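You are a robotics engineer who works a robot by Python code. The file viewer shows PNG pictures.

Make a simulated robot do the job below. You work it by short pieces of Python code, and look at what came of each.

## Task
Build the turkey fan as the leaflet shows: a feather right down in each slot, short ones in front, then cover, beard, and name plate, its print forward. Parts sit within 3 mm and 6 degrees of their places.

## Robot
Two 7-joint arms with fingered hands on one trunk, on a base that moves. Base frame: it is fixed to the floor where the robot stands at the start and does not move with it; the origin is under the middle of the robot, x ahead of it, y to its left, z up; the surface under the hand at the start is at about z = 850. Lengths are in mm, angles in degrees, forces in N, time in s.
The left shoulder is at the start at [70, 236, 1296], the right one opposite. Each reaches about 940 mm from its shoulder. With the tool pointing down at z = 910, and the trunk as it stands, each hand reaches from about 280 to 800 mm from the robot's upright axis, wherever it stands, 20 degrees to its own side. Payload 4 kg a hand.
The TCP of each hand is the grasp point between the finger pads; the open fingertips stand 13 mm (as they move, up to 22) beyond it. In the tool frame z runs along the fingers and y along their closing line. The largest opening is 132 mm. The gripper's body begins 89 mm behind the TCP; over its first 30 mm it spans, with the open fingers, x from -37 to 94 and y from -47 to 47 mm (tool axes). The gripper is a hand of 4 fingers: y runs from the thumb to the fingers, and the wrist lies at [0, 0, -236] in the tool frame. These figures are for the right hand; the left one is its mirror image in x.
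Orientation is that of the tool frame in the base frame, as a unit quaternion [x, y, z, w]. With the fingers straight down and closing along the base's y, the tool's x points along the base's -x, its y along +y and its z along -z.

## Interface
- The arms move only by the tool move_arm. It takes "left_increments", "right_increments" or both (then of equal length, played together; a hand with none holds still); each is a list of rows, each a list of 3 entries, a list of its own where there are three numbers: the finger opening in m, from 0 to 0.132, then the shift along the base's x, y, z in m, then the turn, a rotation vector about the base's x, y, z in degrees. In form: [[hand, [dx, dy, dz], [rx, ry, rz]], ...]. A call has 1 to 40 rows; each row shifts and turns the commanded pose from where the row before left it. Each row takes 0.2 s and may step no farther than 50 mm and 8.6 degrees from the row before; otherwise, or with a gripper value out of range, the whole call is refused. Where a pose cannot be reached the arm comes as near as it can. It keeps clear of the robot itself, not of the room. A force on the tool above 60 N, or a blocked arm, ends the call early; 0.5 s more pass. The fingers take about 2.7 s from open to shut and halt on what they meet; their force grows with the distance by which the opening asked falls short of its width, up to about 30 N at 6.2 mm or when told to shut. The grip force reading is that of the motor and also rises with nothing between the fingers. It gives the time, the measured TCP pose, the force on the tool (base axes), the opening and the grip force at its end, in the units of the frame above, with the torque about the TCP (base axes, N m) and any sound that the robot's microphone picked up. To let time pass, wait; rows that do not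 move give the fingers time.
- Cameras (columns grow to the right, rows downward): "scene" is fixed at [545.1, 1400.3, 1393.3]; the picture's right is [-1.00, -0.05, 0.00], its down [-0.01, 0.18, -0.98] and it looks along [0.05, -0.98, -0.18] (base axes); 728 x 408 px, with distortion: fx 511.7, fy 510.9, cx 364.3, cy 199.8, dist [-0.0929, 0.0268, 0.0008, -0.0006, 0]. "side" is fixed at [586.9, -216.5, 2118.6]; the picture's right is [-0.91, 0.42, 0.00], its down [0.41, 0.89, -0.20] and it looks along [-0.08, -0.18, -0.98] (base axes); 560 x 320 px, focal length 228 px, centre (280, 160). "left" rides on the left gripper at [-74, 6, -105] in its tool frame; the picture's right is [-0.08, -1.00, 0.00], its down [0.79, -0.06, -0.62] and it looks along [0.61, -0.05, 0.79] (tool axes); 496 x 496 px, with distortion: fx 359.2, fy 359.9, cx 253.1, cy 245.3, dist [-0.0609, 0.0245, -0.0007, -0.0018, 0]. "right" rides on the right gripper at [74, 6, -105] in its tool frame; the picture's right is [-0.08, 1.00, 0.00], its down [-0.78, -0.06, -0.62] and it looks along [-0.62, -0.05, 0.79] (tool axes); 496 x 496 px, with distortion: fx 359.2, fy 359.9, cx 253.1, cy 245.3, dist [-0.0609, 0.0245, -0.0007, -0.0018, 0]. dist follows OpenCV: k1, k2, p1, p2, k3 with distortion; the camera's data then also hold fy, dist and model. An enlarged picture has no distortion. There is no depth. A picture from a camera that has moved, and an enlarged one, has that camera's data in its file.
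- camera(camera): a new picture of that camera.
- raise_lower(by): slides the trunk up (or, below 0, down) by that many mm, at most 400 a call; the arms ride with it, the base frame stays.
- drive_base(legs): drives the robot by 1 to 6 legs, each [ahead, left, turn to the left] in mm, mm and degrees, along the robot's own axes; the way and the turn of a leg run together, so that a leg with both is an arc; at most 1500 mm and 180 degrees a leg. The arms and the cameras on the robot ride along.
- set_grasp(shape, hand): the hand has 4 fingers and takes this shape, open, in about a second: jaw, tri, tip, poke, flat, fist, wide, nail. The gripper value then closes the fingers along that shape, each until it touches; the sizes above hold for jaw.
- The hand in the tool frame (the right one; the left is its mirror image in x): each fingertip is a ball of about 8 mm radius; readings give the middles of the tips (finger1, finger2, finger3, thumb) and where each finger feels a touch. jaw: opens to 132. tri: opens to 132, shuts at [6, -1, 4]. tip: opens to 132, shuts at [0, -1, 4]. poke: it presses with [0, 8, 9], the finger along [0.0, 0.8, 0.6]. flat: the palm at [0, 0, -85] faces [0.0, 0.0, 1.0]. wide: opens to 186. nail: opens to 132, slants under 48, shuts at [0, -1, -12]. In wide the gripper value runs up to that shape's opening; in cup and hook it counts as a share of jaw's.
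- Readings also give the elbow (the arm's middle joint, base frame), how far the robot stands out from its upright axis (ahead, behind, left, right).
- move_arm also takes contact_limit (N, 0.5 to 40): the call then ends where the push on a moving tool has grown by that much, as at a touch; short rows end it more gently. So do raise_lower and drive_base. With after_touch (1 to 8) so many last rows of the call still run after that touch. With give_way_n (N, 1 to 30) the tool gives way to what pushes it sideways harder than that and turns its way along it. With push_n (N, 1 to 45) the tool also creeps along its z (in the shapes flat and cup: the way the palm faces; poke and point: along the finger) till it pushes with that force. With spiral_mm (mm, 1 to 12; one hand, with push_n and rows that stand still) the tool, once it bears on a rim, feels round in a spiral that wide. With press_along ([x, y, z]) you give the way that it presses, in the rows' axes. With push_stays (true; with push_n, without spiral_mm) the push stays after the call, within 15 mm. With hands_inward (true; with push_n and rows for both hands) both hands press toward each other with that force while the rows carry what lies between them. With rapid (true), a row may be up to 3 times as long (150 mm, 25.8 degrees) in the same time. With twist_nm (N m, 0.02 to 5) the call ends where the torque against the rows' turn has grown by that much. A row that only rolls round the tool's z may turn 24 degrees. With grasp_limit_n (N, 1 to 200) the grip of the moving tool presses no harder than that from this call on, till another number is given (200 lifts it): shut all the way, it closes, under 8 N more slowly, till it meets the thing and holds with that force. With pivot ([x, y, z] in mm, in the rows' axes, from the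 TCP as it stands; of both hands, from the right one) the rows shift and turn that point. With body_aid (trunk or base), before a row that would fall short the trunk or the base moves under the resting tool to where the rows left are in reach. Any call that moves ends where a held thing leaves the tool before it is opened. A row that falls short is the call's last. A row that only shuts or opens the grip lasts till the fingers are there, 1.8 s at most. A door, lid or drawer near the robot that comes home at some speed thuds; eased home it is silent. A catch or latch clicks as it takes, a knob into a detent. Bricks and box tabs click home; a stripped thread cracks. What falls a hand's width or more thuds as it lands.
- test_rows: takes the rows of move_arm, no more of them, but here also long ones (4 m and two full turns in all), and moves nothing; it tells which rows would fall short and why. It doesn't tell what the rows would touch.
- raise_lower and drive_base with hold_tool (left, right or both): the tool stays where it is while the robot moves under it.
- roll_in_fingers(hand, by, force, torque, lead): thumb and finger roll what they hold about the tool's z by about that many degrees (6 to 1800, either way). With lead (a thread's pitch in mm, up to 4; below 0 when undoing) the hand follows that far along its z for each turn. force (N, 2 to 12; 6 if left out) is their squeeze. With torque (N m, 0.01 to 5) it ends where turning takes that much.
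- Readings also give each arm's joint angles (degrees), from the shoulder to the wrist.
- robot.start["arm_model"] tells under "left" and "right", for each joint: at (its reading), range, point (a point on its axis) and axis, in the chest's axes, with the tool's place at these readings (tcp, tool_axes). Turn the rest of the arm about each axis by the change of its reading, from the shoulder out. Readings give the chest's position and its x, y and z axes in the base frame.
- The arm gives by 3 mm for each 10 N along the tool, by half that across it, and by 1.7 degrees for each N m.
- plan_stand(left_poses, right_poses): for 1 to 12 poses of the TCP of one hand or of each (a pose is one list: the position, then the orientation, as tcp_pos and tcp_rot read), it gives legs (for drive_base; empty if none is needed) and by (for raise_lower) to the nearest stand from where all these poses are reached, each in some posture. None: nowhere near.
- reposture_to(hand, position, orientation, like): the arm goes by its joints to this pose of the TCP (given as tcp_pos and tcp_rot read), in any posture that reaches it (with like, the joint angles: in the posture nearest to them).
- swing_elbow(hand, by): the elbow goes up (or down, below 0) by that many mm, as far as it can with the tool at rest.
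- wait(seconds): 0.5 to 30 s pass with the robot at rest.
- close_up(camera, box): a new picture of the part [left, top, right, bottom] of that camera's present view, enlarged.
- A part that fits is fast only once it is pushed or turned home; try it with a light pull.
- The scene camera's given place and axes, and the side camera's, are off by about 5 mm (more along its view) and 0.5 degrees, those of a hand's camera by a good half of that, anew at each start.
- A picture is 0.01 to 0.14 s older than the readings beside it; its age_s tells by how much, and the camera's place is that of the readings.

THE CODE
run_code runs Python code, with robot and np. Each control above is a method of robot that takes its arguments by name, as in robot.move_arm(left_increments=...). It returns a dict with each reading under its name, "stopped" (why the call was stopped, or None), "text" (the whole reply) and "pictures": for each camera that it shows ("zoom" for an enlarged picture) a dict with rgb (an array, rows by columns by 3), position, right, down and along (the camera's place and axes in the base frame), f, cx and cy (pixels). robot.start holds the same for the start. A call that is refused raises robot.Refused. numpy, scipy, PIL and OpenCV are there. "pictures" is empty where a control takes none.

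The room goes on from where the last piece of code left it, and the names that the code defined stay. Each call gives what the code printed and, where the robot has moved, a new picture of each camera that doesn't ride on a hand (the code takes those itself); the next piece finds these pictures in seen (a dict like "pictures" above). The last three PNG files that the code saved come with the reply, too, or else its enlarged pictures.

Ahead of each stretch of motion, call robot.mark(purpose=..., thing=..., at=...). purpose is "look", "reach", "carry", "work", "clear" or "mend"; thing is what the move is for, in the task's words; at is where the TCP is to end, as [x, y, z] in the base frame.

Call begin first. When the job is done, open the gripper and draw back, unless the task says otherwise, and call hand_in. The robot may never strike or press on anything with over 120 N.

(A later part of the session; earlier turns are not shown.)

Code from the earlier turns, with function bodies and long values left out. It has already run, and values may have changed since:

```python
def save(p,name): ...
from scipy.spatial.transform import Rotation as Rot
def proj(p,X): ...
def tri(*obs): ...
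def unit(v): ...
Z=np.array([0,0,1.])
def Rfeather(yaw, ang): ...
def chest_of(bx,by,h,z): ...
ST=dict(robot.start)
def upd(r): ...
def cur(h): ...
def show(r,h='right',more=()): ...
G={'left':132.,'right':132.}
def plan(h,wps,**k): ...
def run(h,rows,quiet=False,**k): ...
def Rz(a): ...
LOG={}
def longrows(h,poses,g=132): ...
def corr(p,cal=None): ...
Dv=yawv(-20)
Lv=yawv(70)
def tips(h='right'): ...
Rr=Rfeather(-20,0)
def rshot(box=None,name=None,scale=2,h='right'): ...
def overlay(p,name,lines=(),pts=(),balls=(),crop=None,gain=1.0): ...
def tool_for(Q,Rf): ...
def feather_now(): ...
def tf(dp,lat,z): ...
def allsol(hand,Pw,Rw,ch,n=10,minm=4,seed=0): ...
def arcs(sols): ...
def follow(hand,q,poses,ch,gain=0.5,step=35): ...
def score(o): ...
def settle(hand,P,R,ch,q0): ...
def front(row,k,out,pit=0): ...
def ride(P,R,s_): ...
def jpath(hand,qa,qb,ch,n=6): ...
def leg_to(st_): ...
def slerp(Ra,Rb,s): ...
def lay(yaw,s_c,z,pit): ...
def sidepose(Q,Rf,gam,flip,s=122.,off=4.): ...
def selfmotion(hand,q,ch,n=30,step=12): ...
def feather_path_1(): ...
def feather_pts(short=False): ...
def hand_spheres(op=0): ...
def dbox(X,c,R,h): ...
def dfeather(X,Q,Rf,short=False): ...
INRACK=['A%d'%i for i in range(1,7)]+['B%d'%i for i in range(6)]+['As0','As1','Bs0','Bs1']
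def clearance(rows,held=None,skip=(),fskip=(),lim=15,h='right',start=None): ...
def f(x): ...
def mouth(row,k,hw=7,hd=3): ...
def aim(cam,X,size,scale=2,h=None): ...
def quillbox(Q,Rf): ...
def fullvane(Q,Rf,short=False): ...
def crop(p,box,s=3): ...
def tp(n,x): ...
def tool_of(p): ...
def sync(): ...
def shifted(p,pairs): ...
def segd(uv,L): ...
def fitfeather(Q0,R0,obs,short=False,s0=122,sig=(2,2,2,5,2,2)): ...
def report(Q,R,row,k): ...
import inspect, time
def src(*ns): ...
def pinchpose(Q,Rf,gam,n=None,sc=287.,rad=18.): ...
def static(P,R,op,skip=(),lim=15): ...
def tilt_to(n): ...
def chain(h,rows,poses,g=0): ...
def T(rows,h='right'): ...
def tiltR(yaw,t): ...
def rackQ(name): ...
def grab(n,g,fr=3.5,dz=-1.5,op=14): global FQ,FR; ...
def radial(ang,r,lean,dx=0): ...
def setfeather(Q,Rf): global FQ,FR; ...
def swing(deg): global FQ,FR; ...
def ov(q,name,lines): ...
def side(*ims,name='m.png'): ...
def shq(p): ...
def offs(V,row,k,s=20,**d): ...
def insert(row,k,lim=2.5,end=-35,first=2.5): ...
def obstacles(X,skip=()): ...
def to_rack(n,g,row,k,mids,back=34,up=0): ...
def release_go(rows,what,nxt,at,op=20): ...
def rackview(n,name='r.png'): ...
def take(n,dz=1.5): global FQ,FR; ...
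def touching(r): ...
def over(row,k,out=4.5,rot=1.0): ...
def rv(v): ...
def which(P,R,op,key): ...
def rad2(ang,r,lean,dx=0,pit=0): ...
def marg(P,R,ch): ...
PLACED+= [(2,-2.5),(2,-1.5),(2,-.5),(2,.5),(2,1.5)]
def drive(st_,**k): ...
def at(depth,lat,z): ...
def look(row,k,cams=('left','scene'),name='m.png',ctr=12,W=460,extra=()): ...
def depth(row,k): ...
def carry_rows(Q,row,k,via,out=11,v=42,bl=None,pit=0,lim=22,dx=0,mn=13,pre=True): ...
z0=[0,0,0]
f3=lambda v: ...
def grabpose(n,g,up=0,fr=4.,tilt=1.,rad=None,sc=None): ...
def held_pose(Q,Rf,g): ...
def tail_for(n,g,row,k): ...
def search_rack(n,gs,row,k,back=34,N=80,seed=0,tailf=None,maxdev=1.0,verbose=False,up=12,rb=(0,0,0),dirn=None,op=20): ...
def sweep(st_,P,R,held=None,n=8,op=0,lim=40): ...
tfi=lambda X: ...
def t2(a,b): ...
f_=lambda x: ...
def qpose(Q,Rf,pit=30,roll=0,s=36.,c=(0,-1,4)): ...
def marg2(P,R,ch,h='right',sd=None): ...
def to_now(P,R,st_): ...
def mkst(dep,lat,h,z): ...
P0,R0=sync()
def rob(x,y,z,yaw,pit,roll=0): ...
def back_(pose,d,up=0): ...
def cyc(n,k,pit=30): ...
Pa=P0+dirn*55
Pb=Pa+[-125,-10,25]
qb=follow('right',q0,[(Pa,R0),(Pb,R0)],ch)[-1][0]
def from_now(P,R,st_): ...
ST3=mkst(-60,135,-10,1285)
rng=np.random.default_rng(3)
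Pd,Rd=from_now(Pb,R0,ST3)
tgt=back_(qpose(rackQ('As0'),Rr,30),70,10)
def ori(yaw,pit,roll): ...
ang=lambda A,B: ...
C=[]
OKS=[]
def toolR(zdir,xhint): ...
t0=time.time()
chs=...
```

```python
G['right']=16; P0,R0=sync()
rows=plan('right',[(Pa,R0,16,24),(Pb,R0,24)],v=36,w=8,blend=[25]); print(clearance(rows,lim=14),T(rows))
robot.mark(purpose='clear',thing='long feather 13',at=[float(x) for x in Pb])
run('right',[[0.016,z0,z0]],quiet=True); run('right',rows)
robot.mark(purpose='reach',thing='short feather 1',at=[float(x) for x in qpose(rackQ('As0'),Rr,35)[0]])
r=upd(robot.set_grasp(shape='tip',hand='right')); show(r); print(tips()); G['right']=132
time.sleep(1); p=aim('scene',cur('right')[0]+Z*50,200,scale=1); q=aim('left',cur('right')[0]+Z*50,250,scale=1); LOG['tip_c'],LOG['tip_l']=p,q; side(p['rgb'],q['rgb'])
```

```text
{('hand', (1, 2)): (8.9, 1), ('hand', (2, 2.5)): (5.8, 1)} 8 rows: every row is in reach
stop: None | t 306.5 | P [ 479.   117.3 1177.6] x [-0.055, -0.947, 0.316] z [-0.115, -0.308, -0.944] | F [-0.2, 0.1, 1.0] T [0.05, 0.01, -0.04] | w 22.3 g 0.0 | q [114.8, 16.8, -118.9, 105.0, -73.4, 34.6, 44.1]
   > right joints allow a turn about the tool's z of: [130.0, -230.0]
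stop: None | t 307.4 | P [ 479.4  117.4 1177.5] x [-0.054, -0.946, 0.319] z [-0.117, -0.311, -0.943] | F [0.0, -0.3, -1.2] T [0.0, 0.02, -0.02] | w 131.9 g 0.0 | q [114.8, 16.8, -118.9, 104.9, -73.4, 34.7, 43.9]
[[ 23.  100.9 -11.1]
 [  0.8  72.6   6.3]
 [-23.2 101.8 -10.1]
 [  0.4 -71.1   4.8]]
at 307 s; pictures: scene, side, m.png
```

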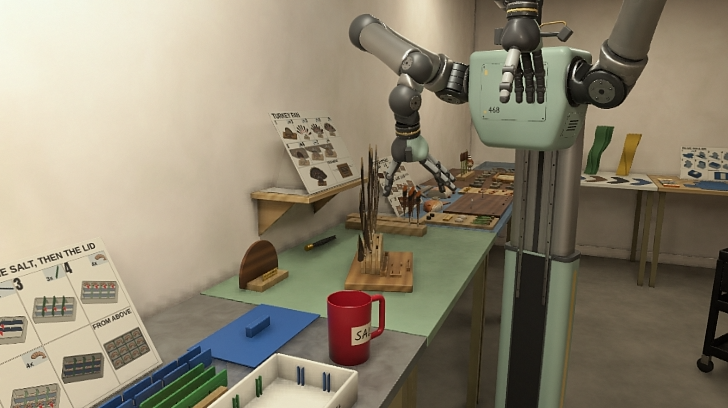

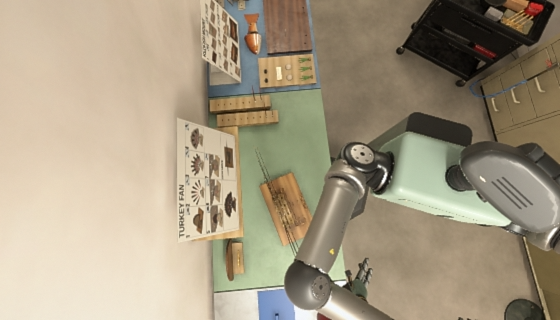

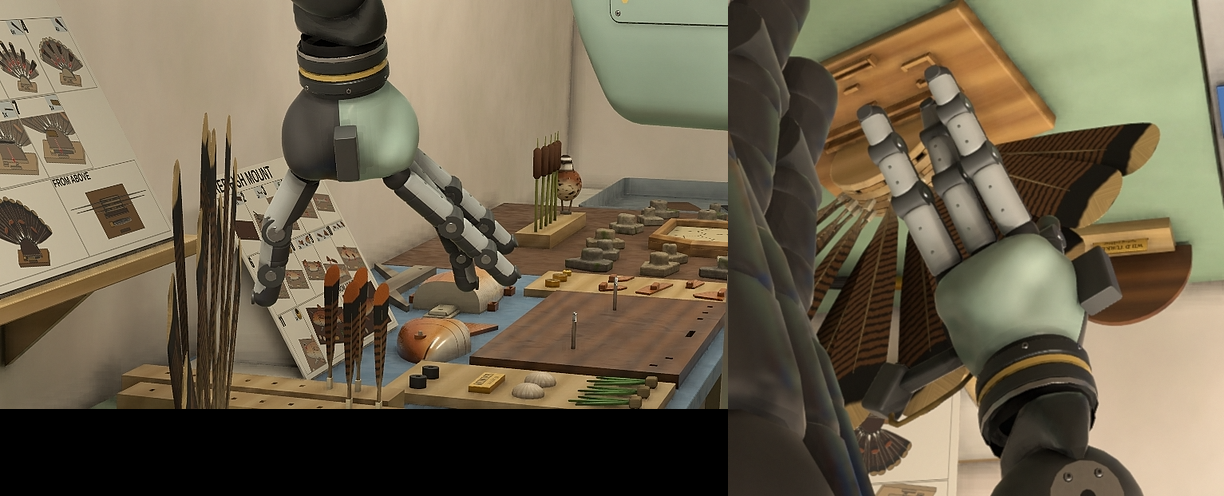

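```python
SHAPE={'v':'tip'}; _hs=hand_spheres
def hand_spheres(op=0):
    S=_hs(op)
    if SHAPE['v']=='jaw': return S
    keep=[s for s in S if not(abs(abs(s[0])-23)<.1 and s[1]>0)]
    for x in(-23,23):
        for f in np.linspace(0,1,9): keep.append((x,101+(32-101)*f,-11+(-88+11)*f,8+min(2,f*8)))
    return np.array(keep,float)
PIT,ROLL,SQ=42,4,36.8
def qp(Q,Rf,pit=None,roll=None): return qpose(Q,Rf,PIT if pit is None else pit,ROLL if roll is None else roll,SQ,(0,-1,4.4))
print('roll raises right side:',qp(rackQ('As0'),Rr)[1][2,1]>0)
def cyc(n,k):
    a=qp(rackQ(n),Rr); b=qp(*front(3,k,8)); c=qp(*front(3,k,-28))
    return [back_(a,50),a,(a[0]+Z*40,a[1]),(b[0]+[-70,0,15],b[1]),b,c,back_(c,50)]
for n in ('As0','As1','Bs0','Bs1'): print(n,static(*qp(rackQ(n),Rr),22,skip=(n,)+(('As0',) if n!='As0' else ())+(('Bs0',) if n=='Bs1' else ()),lim=20))
for k in (1.5,.5,-.5,-1.5): print(k,static(*qp(*front(3,k,-27)),10,lim=14),static(*qp(*front(3,k,-27)),20,lim=14),static(*qp(*front(3,k,6)),10,lim=14)); PLACED.append((3,k))
del PLACED[-4:]
P0,R0=sync(); q0=np.array(ST['right_joint angles']); res=[]
for z in (1456,1380):
 for h in (-25,-12,0):
  for dep in (-40,40):
   for lat in (-20,60,140):
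    st_=mkst(dep,lat,h,z); chs=chest_of(*st_); Pd,Rd=from_now(P0,R0,st_); c1=cyc('As0',1.5); c2=cyc('As1',.5)
    o=follow('right',q0,[(Pd+(c1[0][0]-Pd)*.5,slerp(Rd,c1[0][1],.5))]+c1+c2,chs)
    res.append((st_,max(x[1] for x in o),min(x[2] for x in o),max(abs(x[0][5]) for x in o))); 
    if res[-1][1]<5: print(z,h,dep,lat,'margin',round(res[-1][2]),'j6max',round(res[-1][3]),o[2][0].round(0),o[5][0].round(0))
```

```text
roll raises right side: True
As0 {'rackA': 0.4}
As1 {'rackA': 0.4, 'rackB': 3.1, 'Bs0': 6.2}
Bs0 {'rackB': 0.4}
Bs1 {'rackB': 0.4}
1.5 {'hub': -0.2, (2, 0.5): 4.5, (2, 1.5): 8.0, (2, 2.5): 7.5} {'hub': 0.4, (2, 0.5): 4.5, (2, 1.5): 8.0, (2, 2.5): 7.5} {(2, 0.5): 4.5, (2, 1.5): 8.8, (2, 2.5): 7.5}
0.5 {'hub': -0.2, (2, -1.5): 8.7, (2, -0.5): 11.5, (2, 0.5): 8.2, (2, 1.5): 10.2} {'hub': 0.4, (2, -1.5): 8.7, (2, -0.5): 11.5, (2, 0.5): 9.5, (2, 1.5): 8.3, (3, 1.5): 13.9} {(2, -0.5): 4.5, (2, 0.5): 8.0}
-0.5 {'hub': -0.2, (2, -2.5): 4.5, (2, -1.5): 11.1, (2, -0.5): 7.6} {'hub': 0.4, (2, -2.5): 4.5, (2, -1.5): 9.1, (2, -0.5): 8.9, (3, 0.5): 13.9} {(2, -2.5): 5.6, (2, -0.5): 7.4}
-1.5 {'plate': 7.7, 'hub': -0.2, (2, -2.5): 8.0, (2, -1.5): 7.5} {'plate': 7.7, 'hub': 0.4, (2, -2.5): 8.0, (2, -1.5): 7.5, (3, -0.5): 13.9} {(2, -2.5): 8.1, (2, -1.5): 8.3}
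1380 -25 -40 60 margin 0 j6max 111 [  78.   53. -132.   65.    6.   -5. -163.] [  61.  -10.  -94.   69.  -68.  -91. -159.]
at 307 s; pictures: none, as the robot has not moved
```

```python
for st_ in [mkst(-40,60,-25,1456),mkst(-40,140,-12,1456),mkst(40,140,-25,1400)]:
    chs=chest_of(*st_); Pd,Rd=from_now(P0,R0,st_); c1=cyc('As0',1.5); c2=cyc('As1',.5)
    o=follow('right',q0,[(Pd+(c1[0][0]-Pd)*.5,slerp(Rd,c1[0][1],.5))]+c1+c2[:6],chs); print(st_)
    for x in o: print('   ',x[0].round(0),round(x[1],1),round(x[2]),round(x[3]),x[4].round(0))
    print(T(longrows('right',[to_now(*x,st_) for x in [(Pd+(c1[0][0]-Pd)*.5,slerp(Rd,c1[0][1],.5))]+c1+c2[:6]],g=20)))
```

```text
(-17.06649623189621, 70.06236298018125, -25.0, 1456.0)
    [ 104.   22. -138.  103.  -71.  -18.  -28.] 0.1 5 46 [ 197. -411. 1515.]
    [  73.   54. -134.   65.   12.   -7. -163.] 0.4 7 71 [  21. -505. 1371.]
    [  64.   44. -130.   47.   13.   -1. -158.] 0.0 11 97 [  63. -476. 1323.]
    [  72.   49. -131.   57.    9.   -4. -161.] 0.0 11 101 [  47. -496. 1362.]
    [  53.   -5.  -99.   77.  -61.  -99. -160.] 0.1 1 19 [ 217. -235. 1245.]
    [  62.  -16. -113.   58.  -55.  -79. -157.] 0.0 7 2 [ 255. -182. 1295.]
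    [  63.  -15. -119.   57.  -50.  -75. -156.] 0.0 7 3 [ 254. -189. 1293.]
    [  58.  -12. -108.   66.  -61.  -87. -153.] 0.0 9 6 [ 242. -201. 1274.]
    [  71.   48. -132.   57.   10.   -4. -160.] 18.9 0 18 [  50. -493. 1358.]
    [  61.   36. -128.   31.   11.    6. -155.] 0.0 14 86 [  94. -447. 1295.]
    [  70.   43. -130.   46.    8.    1. -158.] 0.0 14 92 [  78. -478. 1344.]
    [  70.   16. -105.  103.  -51.  -72. -143.] 0.0 5 57 [ 210. -368. 1334.]
    [  76.    7. -113.   88.  -40.  -60. -146.] 0.0 25 45 [ 244. -332. 1364.]
    [  76.    6. -120.   84.  -33.  -58. -147.] 0.0 25 42 [ 247. -323. 1360.]
14 rows: every row is in reach
(10.295115234157294, 145.23777264305392, -12.0, 1456.0)
    [ 105.   42. -139.  113.  -75.  -27.  -30.] 0.2 3 56 [ 250. -369. 1504.]
    [  59.   70. -129.   56.   22.    3. -159.] 0.3 8 101 [  75. -436. 1367.]
    [  48.   57. -123.   32.   24.   10. -149.] 0.0 18 112 [ 116. -402. 1301.]
    [  59.   65. -127.   48.   19.    7. -156.] 0.0 16 116 [  98. -429. 1354.]
    [  48.   24.  -93.  101.  -51. -107. -167.] 203.2 0 67 [ 245. -261. 1233.]
    [  56.   15.  -98.   85.  -60.  -94. -156.] 0.0 8 54 [ 294. -221. 1263.]
    [  60.   15. -108.   82.  -58.  -89. -149.] 0.0 20 54 [ 305. -221. 1279.]
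    [  50.   18.  -94.   90.  -62. -101. -156.] 0.0 14 57 [ 269. -233. 1239.]
    [  58.   64. -128.   46.   21.    7. -155.] 477.8 0 66 [ 102. -426. 1350.]
    [  41.   41.  -87.    2.    5.   31. -172.] 31.7 -10 94 [ 169. -342. 1245.]
    [  33.   38. -130.    2.   54.   41. -102.] 1136.6 -10 39 [ 127. -322. 1204.]
    [ -66.  -23. -147.    2.   84.   14.  172.] 1637.9 -10 -26 [-229.  108. 1352.]
    [ -66.  -23. -147.    2.   84.   13.  172.] 1505.6 -10 -26 [-229.  108. 1352.]
    [ -66.  -23. -147.    2.   84.   13.  172.] 1515.8 -10 -26 [-229.  108. 1352.]
14 rows: right SHORT: row 5, 6, 9, 10, 12 (row 5: joint 3, 7 at its end ; short by 467.0 mm and 37.0 degrees; alt posture; )
(85.47052489702997, 117.87616117700043, -25.0, 1400.0)
    [ 109.   31. -139.  114.  -73.  -22.  -28.] 0.2 4 51 [ 252. -399. 1481.]
    [  82.   72. -136.   76.   11.   -0. -172.] 8.7 0 86 [  25. -473. 1360.]
    [  73.   62. -134.   63.   15.    2. -166.] 0.0 3 116 [  77. -468. 1328.]
    [  82.   67. -135.   70.    9.    1. -170.] 0.0 2 119 [  54. -474. 1356.]
    [  38.   14.  -84.  110.  -61. -115. -172.] 359.5 0 52 [ 222. -269. 1133.]
    [  47.    7.  -87.   95.  -66. -108. -167.] 0.0 1 40 [ 274. -249. 1164.]
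    [  51.    9.  -95.   93.  -65. -103. -160.] 0.0 9 42 [ 284. -265. 1182.]
    [  43.   11.  -87.  101.  -64. -113. -169.] 0.0 2 45 [ 249. -258. 1147.]
    [  81.   66. -136.   70.   11.    1. -169.] 1076.2 0 34 [  58. -473. 1354.]
    [  71.   56. -133.   55.   13.    5. -163.] 0.0 6 111 [ 107. -460. 1314.]
    [  80.   61. -134.   63.    8.    4. -166.] 0.0 6 114 [  87. -470. 1347.]
    [  39.   33.  -68.  128.  -67.  -87. -160.] 41.3 0 82 [ 163. -365. 1172.]
    [  66.   28.  -94.  115.  -58.  -74. -147.] 0.0 17 75 [ 258. -373. 1268.]
    [  76.   25. -113.  112.  -41.  -70. -147.] 0.0 23 72 [ 282. -372. 1312.]
14 rows: right SHORT: row 5, 6, 7, 8, 9, 10, 11, 12 (row 5: joint 3, 7 at its end ; short by 554.0 mm and 44.0 degrees; alt posture; )
at 307 s; pictures: scene, side
```

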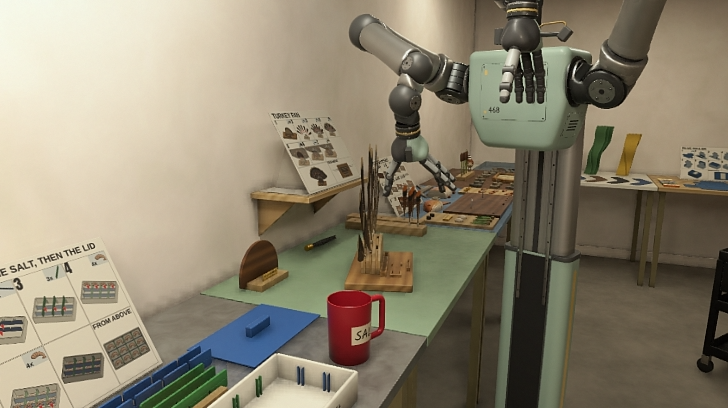

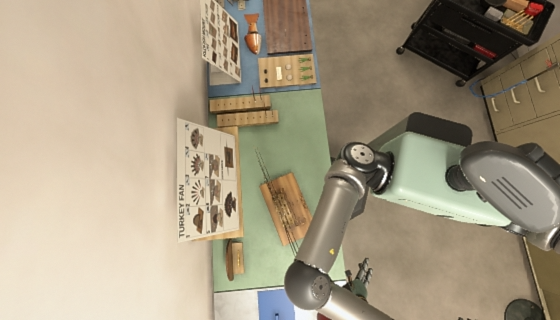

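```python
def cyc(n,k):
    a=qp(rackQ(n),Rr); b=qp(*front(3,k,8)); c=qp(*front(3,k,-28))
    return [back_(a,45),a,(a[0]+Z*40,a[1]),(b[0]+[-45,0,25],b[1]),b,c,back_(c,45)]
c1=cyc('As0',1.5); c2=cyc('As1',.5)
for h in (-32,-25,-18):
  for dep in (-75,-40,-5):
    out=[]
    for lat in (25,60,95):
        st_=mkst(dep,lat,h,1456); Pd,Rd=from_now(P0,R0,st_)
        t=T(longrows('right',[to_now(*x,st_) for x in [(Pd+(c1[0][0]-Pd)*.5,slerp(Rd,c1[0][1],.5))]+c1+c2[:6]],g=20))
        out.append('OK' if 'every' in t else t[t.find('row ',10):][:48])
    print(h,dep,out)
```

```text
-32 -75 ['row 5, 6, 7, 8, 10 (row 5: the arm would meet th', 'row 3, 6, 7, 10, 11 (row 3: joint 7 at its end ;', 'row 3, 9, 10, 11 (row 3: joint 7 at its end ; sh']
-32 -40 ['row 6, 7, 8 (row 6: the arm would meet the robot', 'row 10 (row 10: the arm is stretched; short by 1', 'row 10, 11 (row 10: the arm is stretched; short ']
-32 -5 ["row 6, 7 (row 6: the arm would meet the robot's ", 'OK', 'OK']
-25 -75 ['OK', 'row 10 (row 10: the arm is stretched; short by 1', 'row 3, 10, 11 (row 3: the arm is stretched; shor']
-25 -40 ['OK', 'OK', 'row 10 (row 10: the arm is stretched; short by 7']
-25 -5 ['OK', 'OK', 'OK']
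-18 -75 ['OK', 'OK', 'row 10 (row 10: the arm is stretched; short by 1']
-18 -40 ['OK', 'OK', 'OK']
-18 -5 ['OK', 'row 5 (row 5: joint 3, 7 at its end ; short by 4', 'row 5, 9 (row 5: joint 3, 7 at its end ; short b']
at 307 s; pictures: scene, side
```

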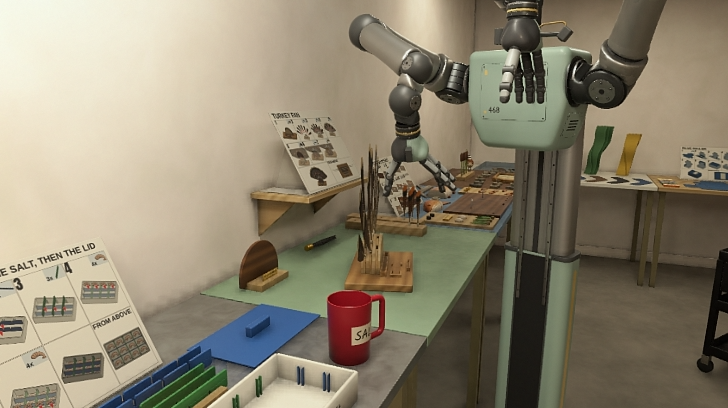

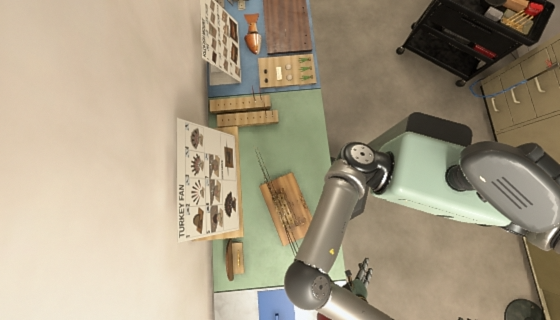

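```python
ST3=mkst(-25,50,-23,1456); res,Pe=sweep(ST3,P0,R0,op=132,lim=80,n=14); print(res,Pe,leg_to(ST3))
if min(list(res.values())+[99])>22:
    robot.mark(purpose='reach',thing='short feather 1',at=[float(x) for x in qp(rackQ('As0'),Rr)[0]])
    r=drive(ST3); time.sleep(1)
    p=aim('side',tf(670,-620,880),110,scale=2); LOG['Sr']=p; save(p,'s.png')
    p=aim('left',tf(670,-560,880),110,scale=2); LOG['Lr']=p; save(p,'l.png')
```

```text
{('hand', (1, 2)): 43.5, ('hand', (2, 1.5)): 24.9, ('hand', (2, 2.5)): 50.7, ('hand', (1, 1)): 48.4, ('hand', (2, 0.5)): 45.2} [ 340.89 -205.25 1177.3 ] [-90.00208914246741, 217.58303472775552, -71.0]
stop: None | t 310.7 | P [ 340.7 -205.3 1177.1] x [-0.911, -0.263, 0.318] z [-0.331, 0.008, -0.944] | F [-0.3, 0.4, 0.6] T [0.0, 0.02, 0.01] | w 131.9 g 0.1 | q [114.8, 16.8, -118.9, 104.8, -73.3, 34.7, 43.9]
  base [-13.9, 59.2, -22.8] [-4.8, 54.1, 1456.9]
at 311 s; pictures: scene, side, s.png, l.png
```

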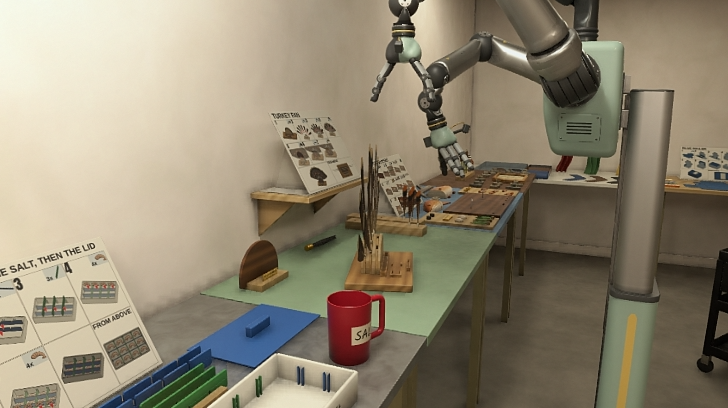

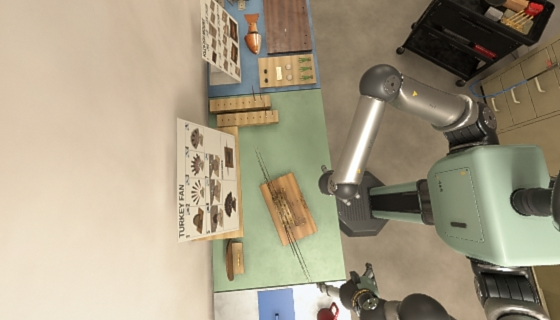

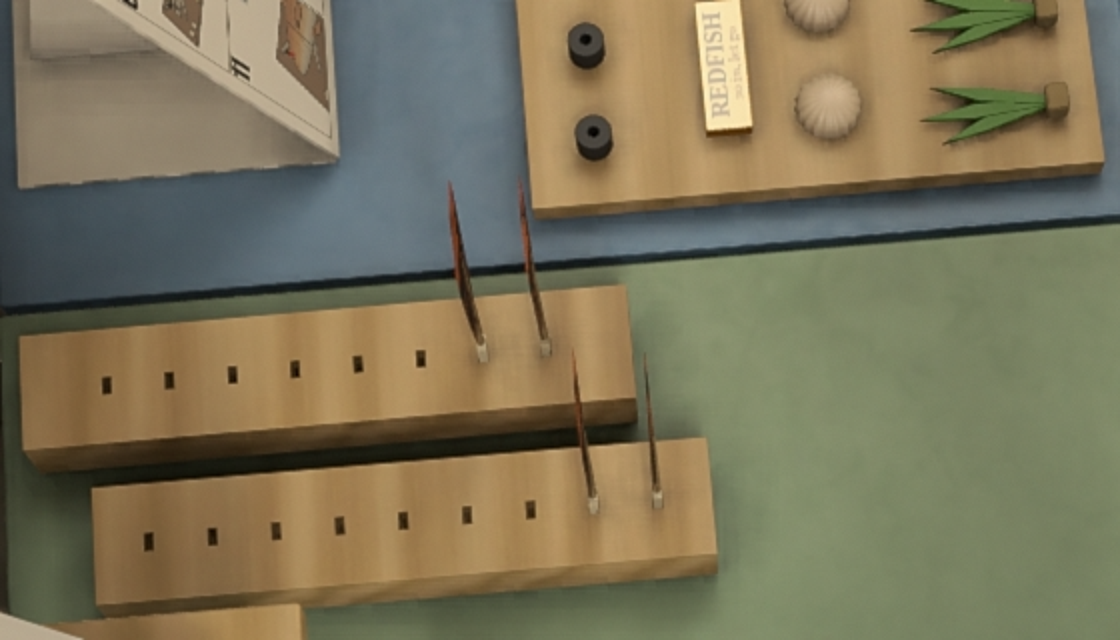

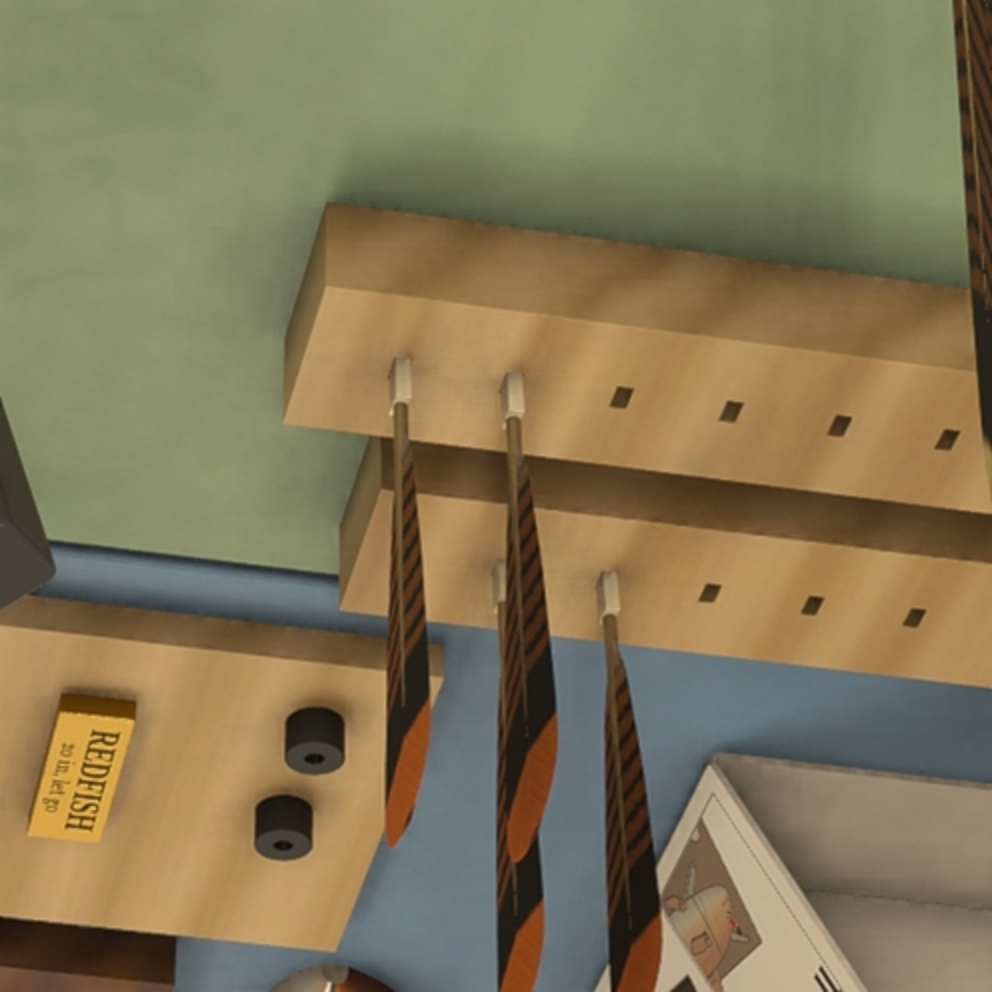

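```python
sr,lr=corr(LOG['Sr']),shq(LOG['Lr'])
for nm,a,b in [('As0 top',(657,494),(401,403)),('As1 top',(593,499),(514,417)),('Bs1 top',(481,342),(610,614)),('holeA0',(531,510),(622,397)),('holeB0',(421,358),(710,593)),('rackA corner',(717,553),(325,287)),('rackB corner',(636,398),(381,489)),('tray corner',(533,207),(442,676)),('knob top',(594,132),(314,758))]:
    X,e=tri((sr,*a),(lr,*b)); print(nm,tfi(X),e)
DOFF={'A':0.,'B':0.}; print([tfi(rackQ(n)) for n in ('As0','As1','Bs0','Bs1')])
P0,R0=sync(); Pg,Rg=qp(rackQ('As0'),Rr); pre=back_((Pg,Rg),28,2)
rows=plan('right',[(P0+(pre[0]-P0)*.55+Z*10,slerp(R0,Rg,.55),60),(pre[0]-Rg[:,2]*50,Rg,26),(*pre,24,20)],v=45,w=8,blend=[150,40])
print(clearance(rows,lim=20),T(chain('right',rows,cyc('As0',1.5)[1:])))
```

```text
As0 top [ 626.3 -500.1  898.4] [0.7, 0.7]
As1 top [ 662.3 -500.6  898. ] [0.7, 0.7]
Bs1 top [ 718.6 -601.6  895.4] [1.1, 1.1]
holeA0 [ 698.5 -503.   883.4] [1.0, 1.0]
holeB0 [ 754.3 -601.1  883. ] [0.9, 0.9]
rackA corner [ 595.8 -467.8  883.7] [0.8, 0.8]
rackB corner [ 633.5 -565.1  883.6] [0.8, 0.8]
tray corner [ 684.2 -701.3  861.1] [0.9, 0.9]
knob top [ 644.2 -736.9  877. ] [1.0, 1.0]
[array([ 626.4, -502.5,  858. ]), array([ 662.5, -502.5,  858. ]), array([ 682.1, -600.4,  858. ]), array([ 718.2, -600.4,  858. ])]
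{('hand', 'As0'): (13.0, 23)} 29 rows: every row is in reach
at 311 s; pictures: scene, side
```

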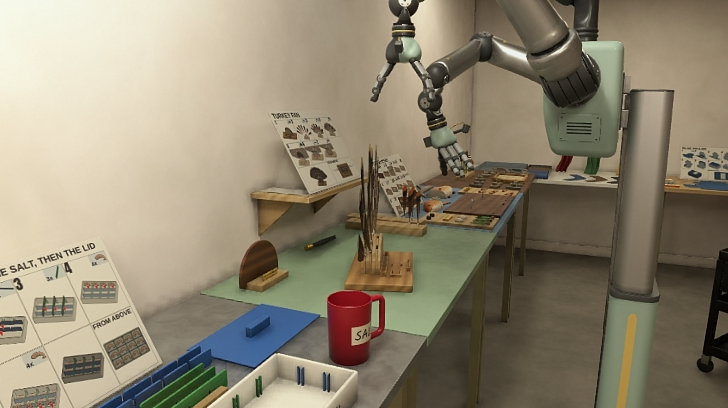

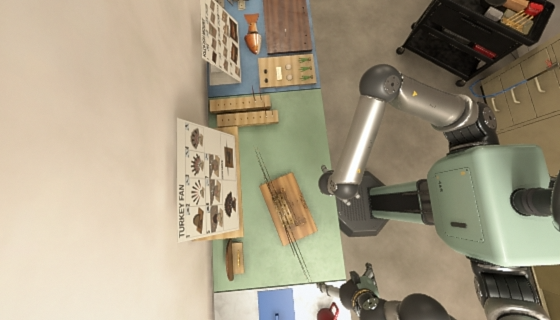

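```python
robot.mark(purpose='reach',thing='short feather 1',at=[float(x) for x in Pg])
run('right',rows); time.sleep(1.5); P,R=sync(); print(P-pre[0],tips())
def qview(Q,Rf,name='r.png',size=130,extra=(),gain=1.3,s=40):
    X=Q+Rf[:,0]*s; p=aim('right',X,size,scale=2); P,R=sync()
    overlay(p,name,lines=quillbox(Q,Rf)[1:2]+[np.array([Q+Rf@[26,a*5,b*2.5] for a,b in[(-1,-1),(1,-1),(1,1),(-1,1),(-1,-1)]])]+list(extra),balls=[(P+R@t,8) for t in tips()[[1,3]]],gain=gain); return corr(p)
qv=qview(rackQ('As0'),Rr,size=200)
```

```text
stop: None | t 316.5 | P [ 393.8 -677.8  918.5] x [0.652, -0.178, 0.737] z [0.679, -0.296, -0.672] | F [-0.2, 0.0, 0.5] T [0.0, 0.03, 0.02] | w 23.7 g 0.1 | q [71.5, 56.5, -133.6, 67.3, 13.7, -9.2, -163.8]
   > right joints allow a turn about the tool's z of: [360.0, -10.0]
[-0.65 -2.39 -0.45] [[ 22.7 103.  -13. ]
 [ -0.2  20.    5.7]
 [-22.4 101.7 -10.8]
 [  0.5 -22.3   4.4]]
at 317 s; pictures: scene, side, r.png
```

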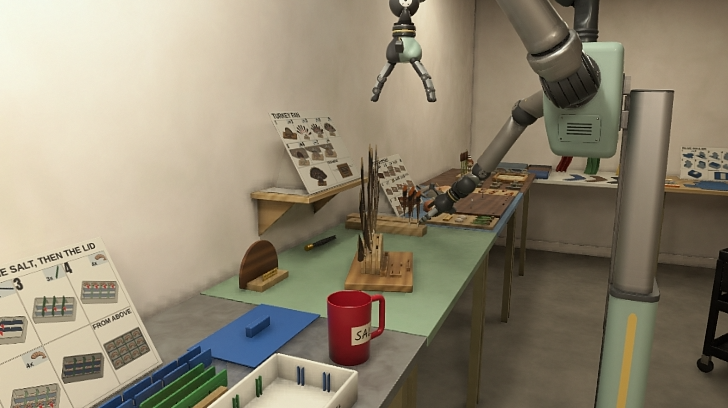

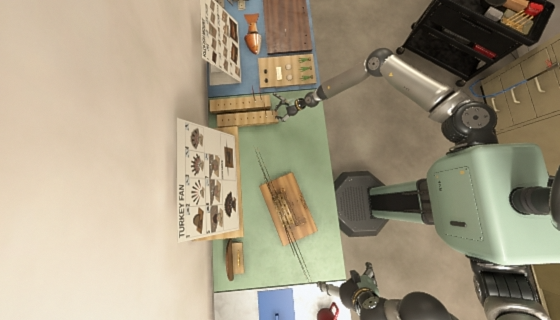

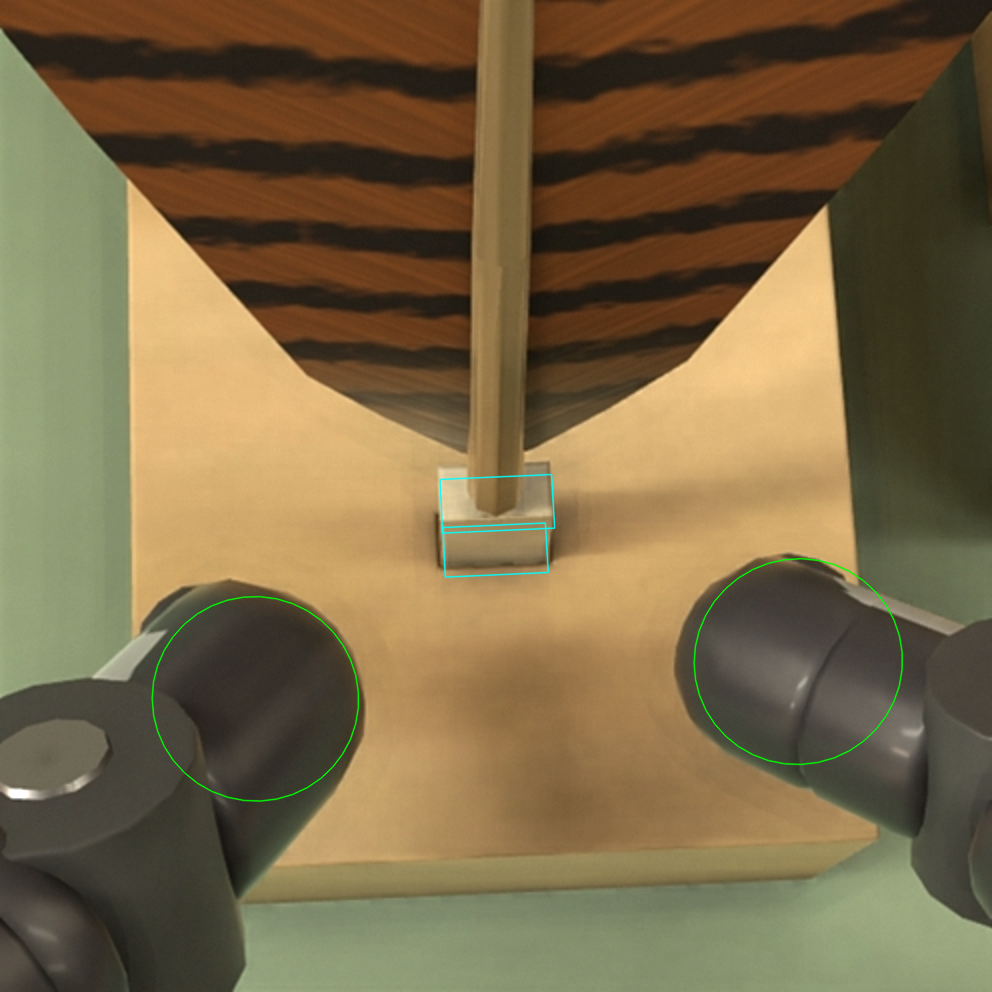

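```python
def qapproach(n,dd=0.,dl=0.,op=22,what=''):
    P,R=sync(); Pg,Rg=qp(rackQ(n)+Dv*dd+Lv*dl,Rr); robot.mark(purpose='reach',thing=what,at=[float(x) for x in Pg])
    rows=plan('right',[(Pg+Z*3,Rg,op,10)],v=10,w=2,acc=6)+[[op/1000,f3(-Z*1.5),z0]]*4+[[op/1000,f3(Z*0.9),z0]]
    r=run('right',rows,contact_limit=2,after_touch=1); return r,Pg
r,Pg=qapproach('As0',dd=0.8,what='short feather 1'); time.sleep(1.2); print(sync()[0]-Pg,tips())
qv=qview(rackQ('As0'),Rr,size=170); p=aim('left',Pg,83,scale=1); save(crop(p,(124,124,372,372),3),'l.png')
```

```text
stop: None | t 319.1 | P [ 413.6 -684.3  899.8] x [0.644, -0.182, 0.743] z [0.685, -0.295, -0.666] | F [-0.2, -0.4, 0.4] T [0.0, 0.03, 0.01] | w 21.9 g 0.1 | q [67.1, 51.2, -131.8, 58.2, 14.4, -6.5, -160.6]
   > right joints allow a turn about the tool's z of: [360.0, -20.0]
   > a touch in row 8; it went on from row 9
[0.43 2.66 2.66] [[ 22.7 103.  -13. ]
 [  0.4  18.6   4.7]
 [-22.4 101.7 -10.8]
 [ -0.4 -21.3   4.3]]
at 319 s; pictures: scene, side, r.png, l.png
```

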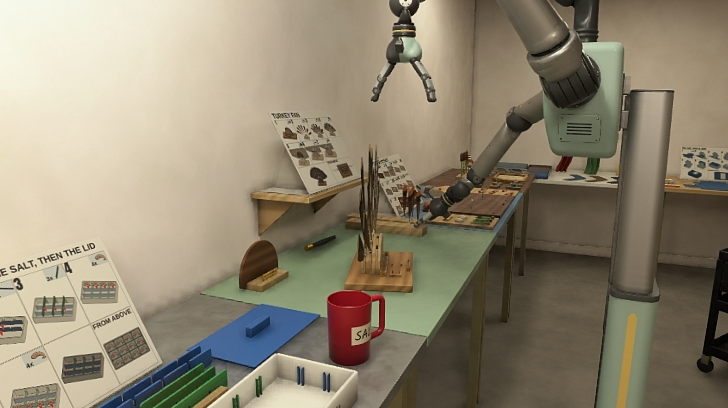

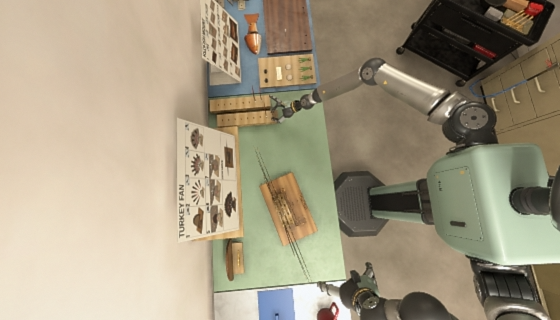

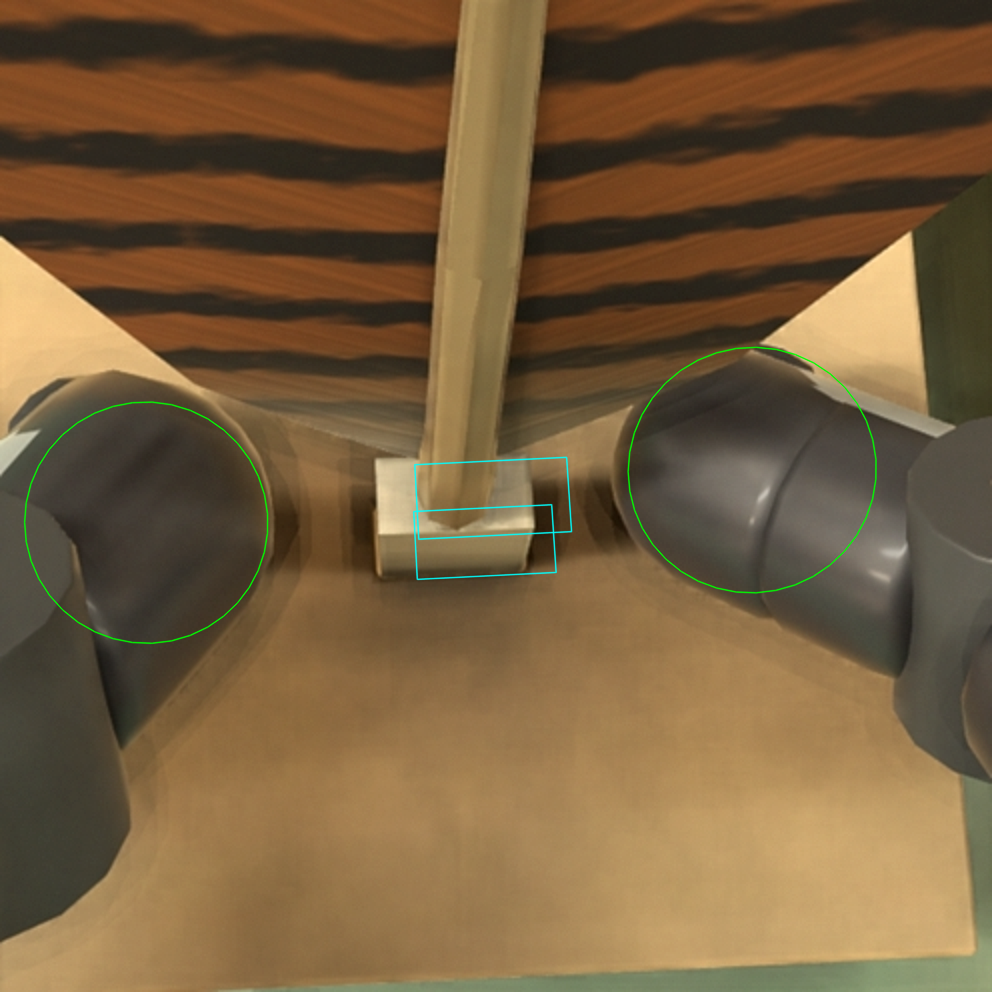

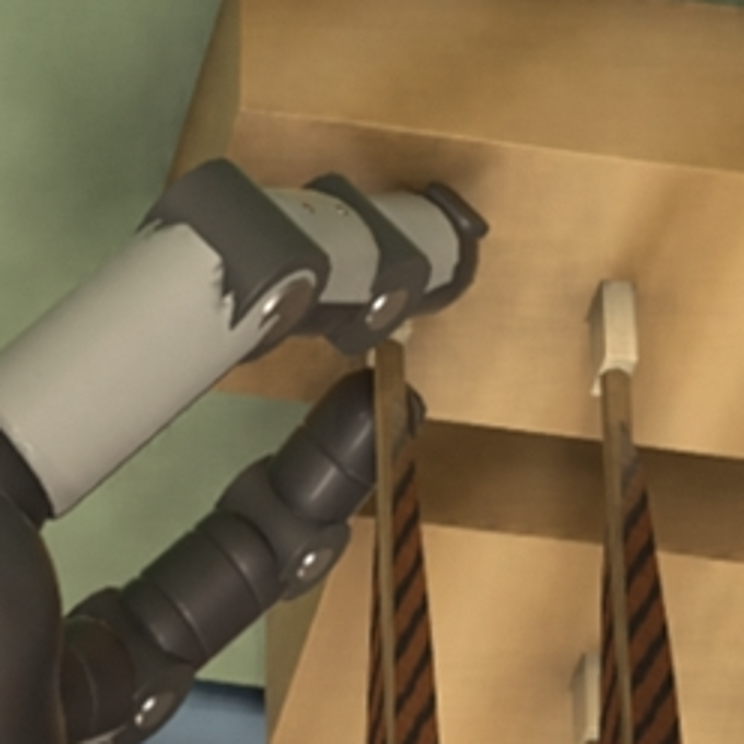

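```python
r=run('right',[[0.016,f3(-Lv*0.7-Dv*0.5-Z*0.3),z0],[0,z0,z0]],grasp_limit_n=18); time.sleep(.5); print(tips())
qv=qview(rackQ('As0'),Rr,size=170); LOG['q1']=qv
```

```text
stop: None | t 320.8 | P [ 412.6 -686.1  900.2] x [0.644, -0.182, 0.743] z [0.685, -0.295, -0.666] | F [0.7, 0.5, -0.7] T [-0.01, -0.01, -0.02] | w 10.1 g 18.1 | q [67.1, 51.3, -131.8, 58.3, 14.5, -6.4, -160.6]
   > right_touch: [-, [0.4, 4.1, 2.8], -, [-0.1, -5.7, 2.8]]
   > right joints allow a turn about the tool's z of: [360.0, -20.0]
[[ 23.5  89.3  -2.3]
 [  0.2   9.    4.2]
 [-23.6  90.5  -2. ]
 [  0.  -12.7   1.8]]
at 321 s; pictures: scene, side, r.png
```

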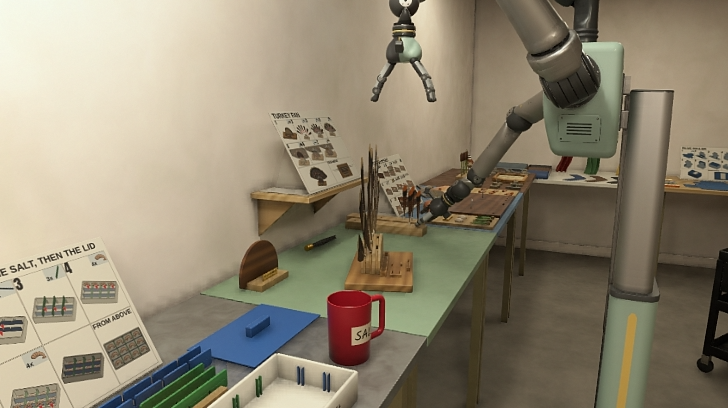

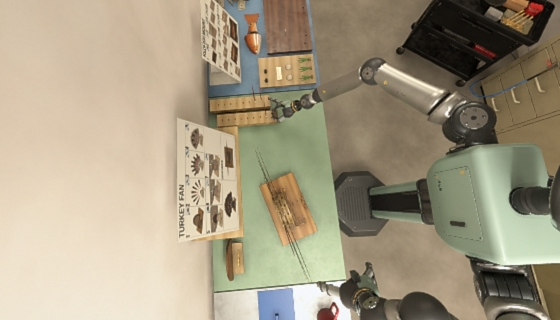

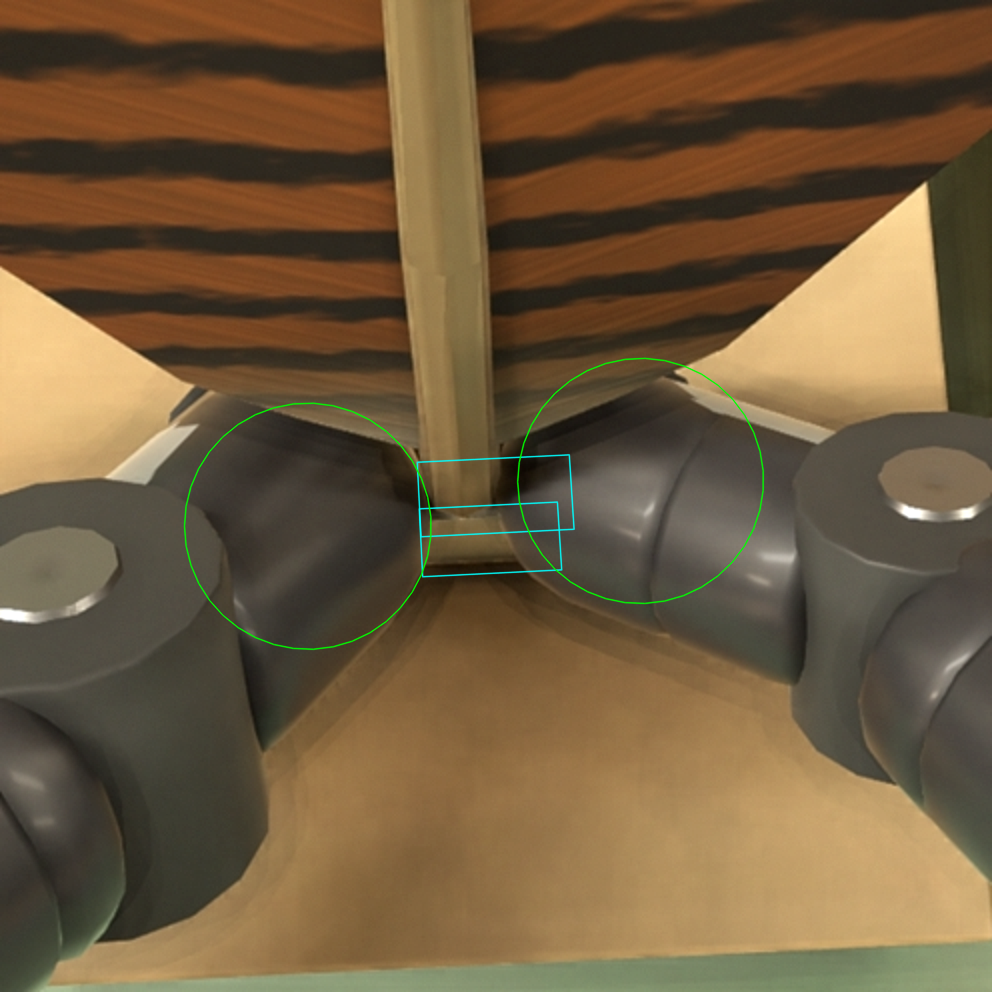

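```python
r=run('right',[[0.0062,z0,z0]]); time.sleep(.5); print(tips())
```

```text
stop: None | t 321.4 | P [ 412.6 -686.1  900.2] x [0.644, -0.182, 0.743] z [0.685, -0.295, -0.666] | F [0.9, 0.0, 0.6] T [-0.03, -0.02, -0.01] | w 10.1 g 17.7 | q [67.1, 51.3, -131.8, 58.3, 14.5, -6.4, -160.6]
   > left_mean force: [-0.25, 0.08, 0.19]
   > right_mean force: [0.55, -0.32, -0.27]
   > right_touch: [-, [0.2, 3.7, 2.7], -, [0.1, -6.2, 2.9]]
   > right joints allow a turn about the tool's z of: [360.0, -20.0]
[[ 22.4  86.4   0.1]
 [  0.2   9.    4.2]
 [-23.4  81.    3.4]
 [  0.  -12.7   1.8]]
at 321 s; pictures: scene, side
```

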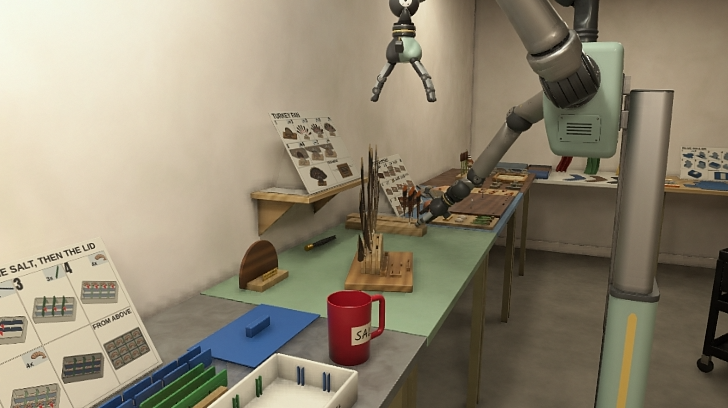

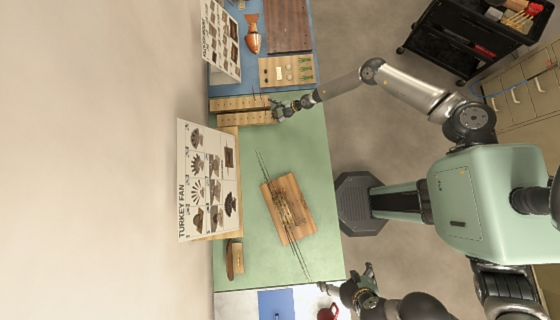

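```python
CQ=np.array([0.15,-1.1,2.8]); P,R=sync()
FR=R.T@Rr; FQ=CQ-FR[:,0]*38.0; INRACK.remove('As0'); GQ=6.2
robot.mark(purpose='carry',thing='short feather 1',at=[float(x) for x in tool_for(*front(3,1.5,-27))[0]])
r=run('right',plan('right',[(P+Z*36,R,GQ,12)],v=12,acc=6)); time.sleep(1.0); print(tips()); sync(); Q,Rf=feather_now()
p=rshot(); a=ov(corr(crop(p,(60,0,436,300),2)),None,[fullvane(Q,Rf,True)]+quillbox(Q,Rf)[:2])
q=aim('scene',Q+Z*80,121,scale=1); u,v=proj(shq(q),Q+Z*80)[0].astype(int); b=ov(shq(crop(q,(u-110,v-150,u+110,v+150),2)),None,[fullvane(Q,Rf,True)]+quillbox(Q,Rf)[:2]); side(a,b)
```

```text
stop: None | t 322.7 | P [ 414.1 -685.8  936. ] x [0.644, -0.181, 0.743] z [0.684, -0.297, -0.666] | F [0.6, 0.4, 0.2] T [-0.03, -0.04, -0.04] | w 10.2 g 17.4 | q [73.6, 56.1, -132.5, 66.6, 11.0, -8.1, -163.5]
   > right_touch: [-, [-0.7, 4.6, 3.2], -, [0.1, -6.2, 3.1]]
   > right joints allow a turn about the tool's z of: [360.0, -10.0]
[[ 23.2  87.7   0.3]
 [  0.2   9.    4.2]
 [-23.6  78.9   4.3]
 [  0.  -12.7   1.8]]
code99:7: RuntimeWarning: invalid value encountered in cast
  for Ln in lines: cv2.polylines(a,[np.round(proj(q,Ln)*16).astype(np.int32)],False,(0,255,255),1,cv2.LINE_AA,4)
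at 323 s; pictures: scene, side, m.png
```

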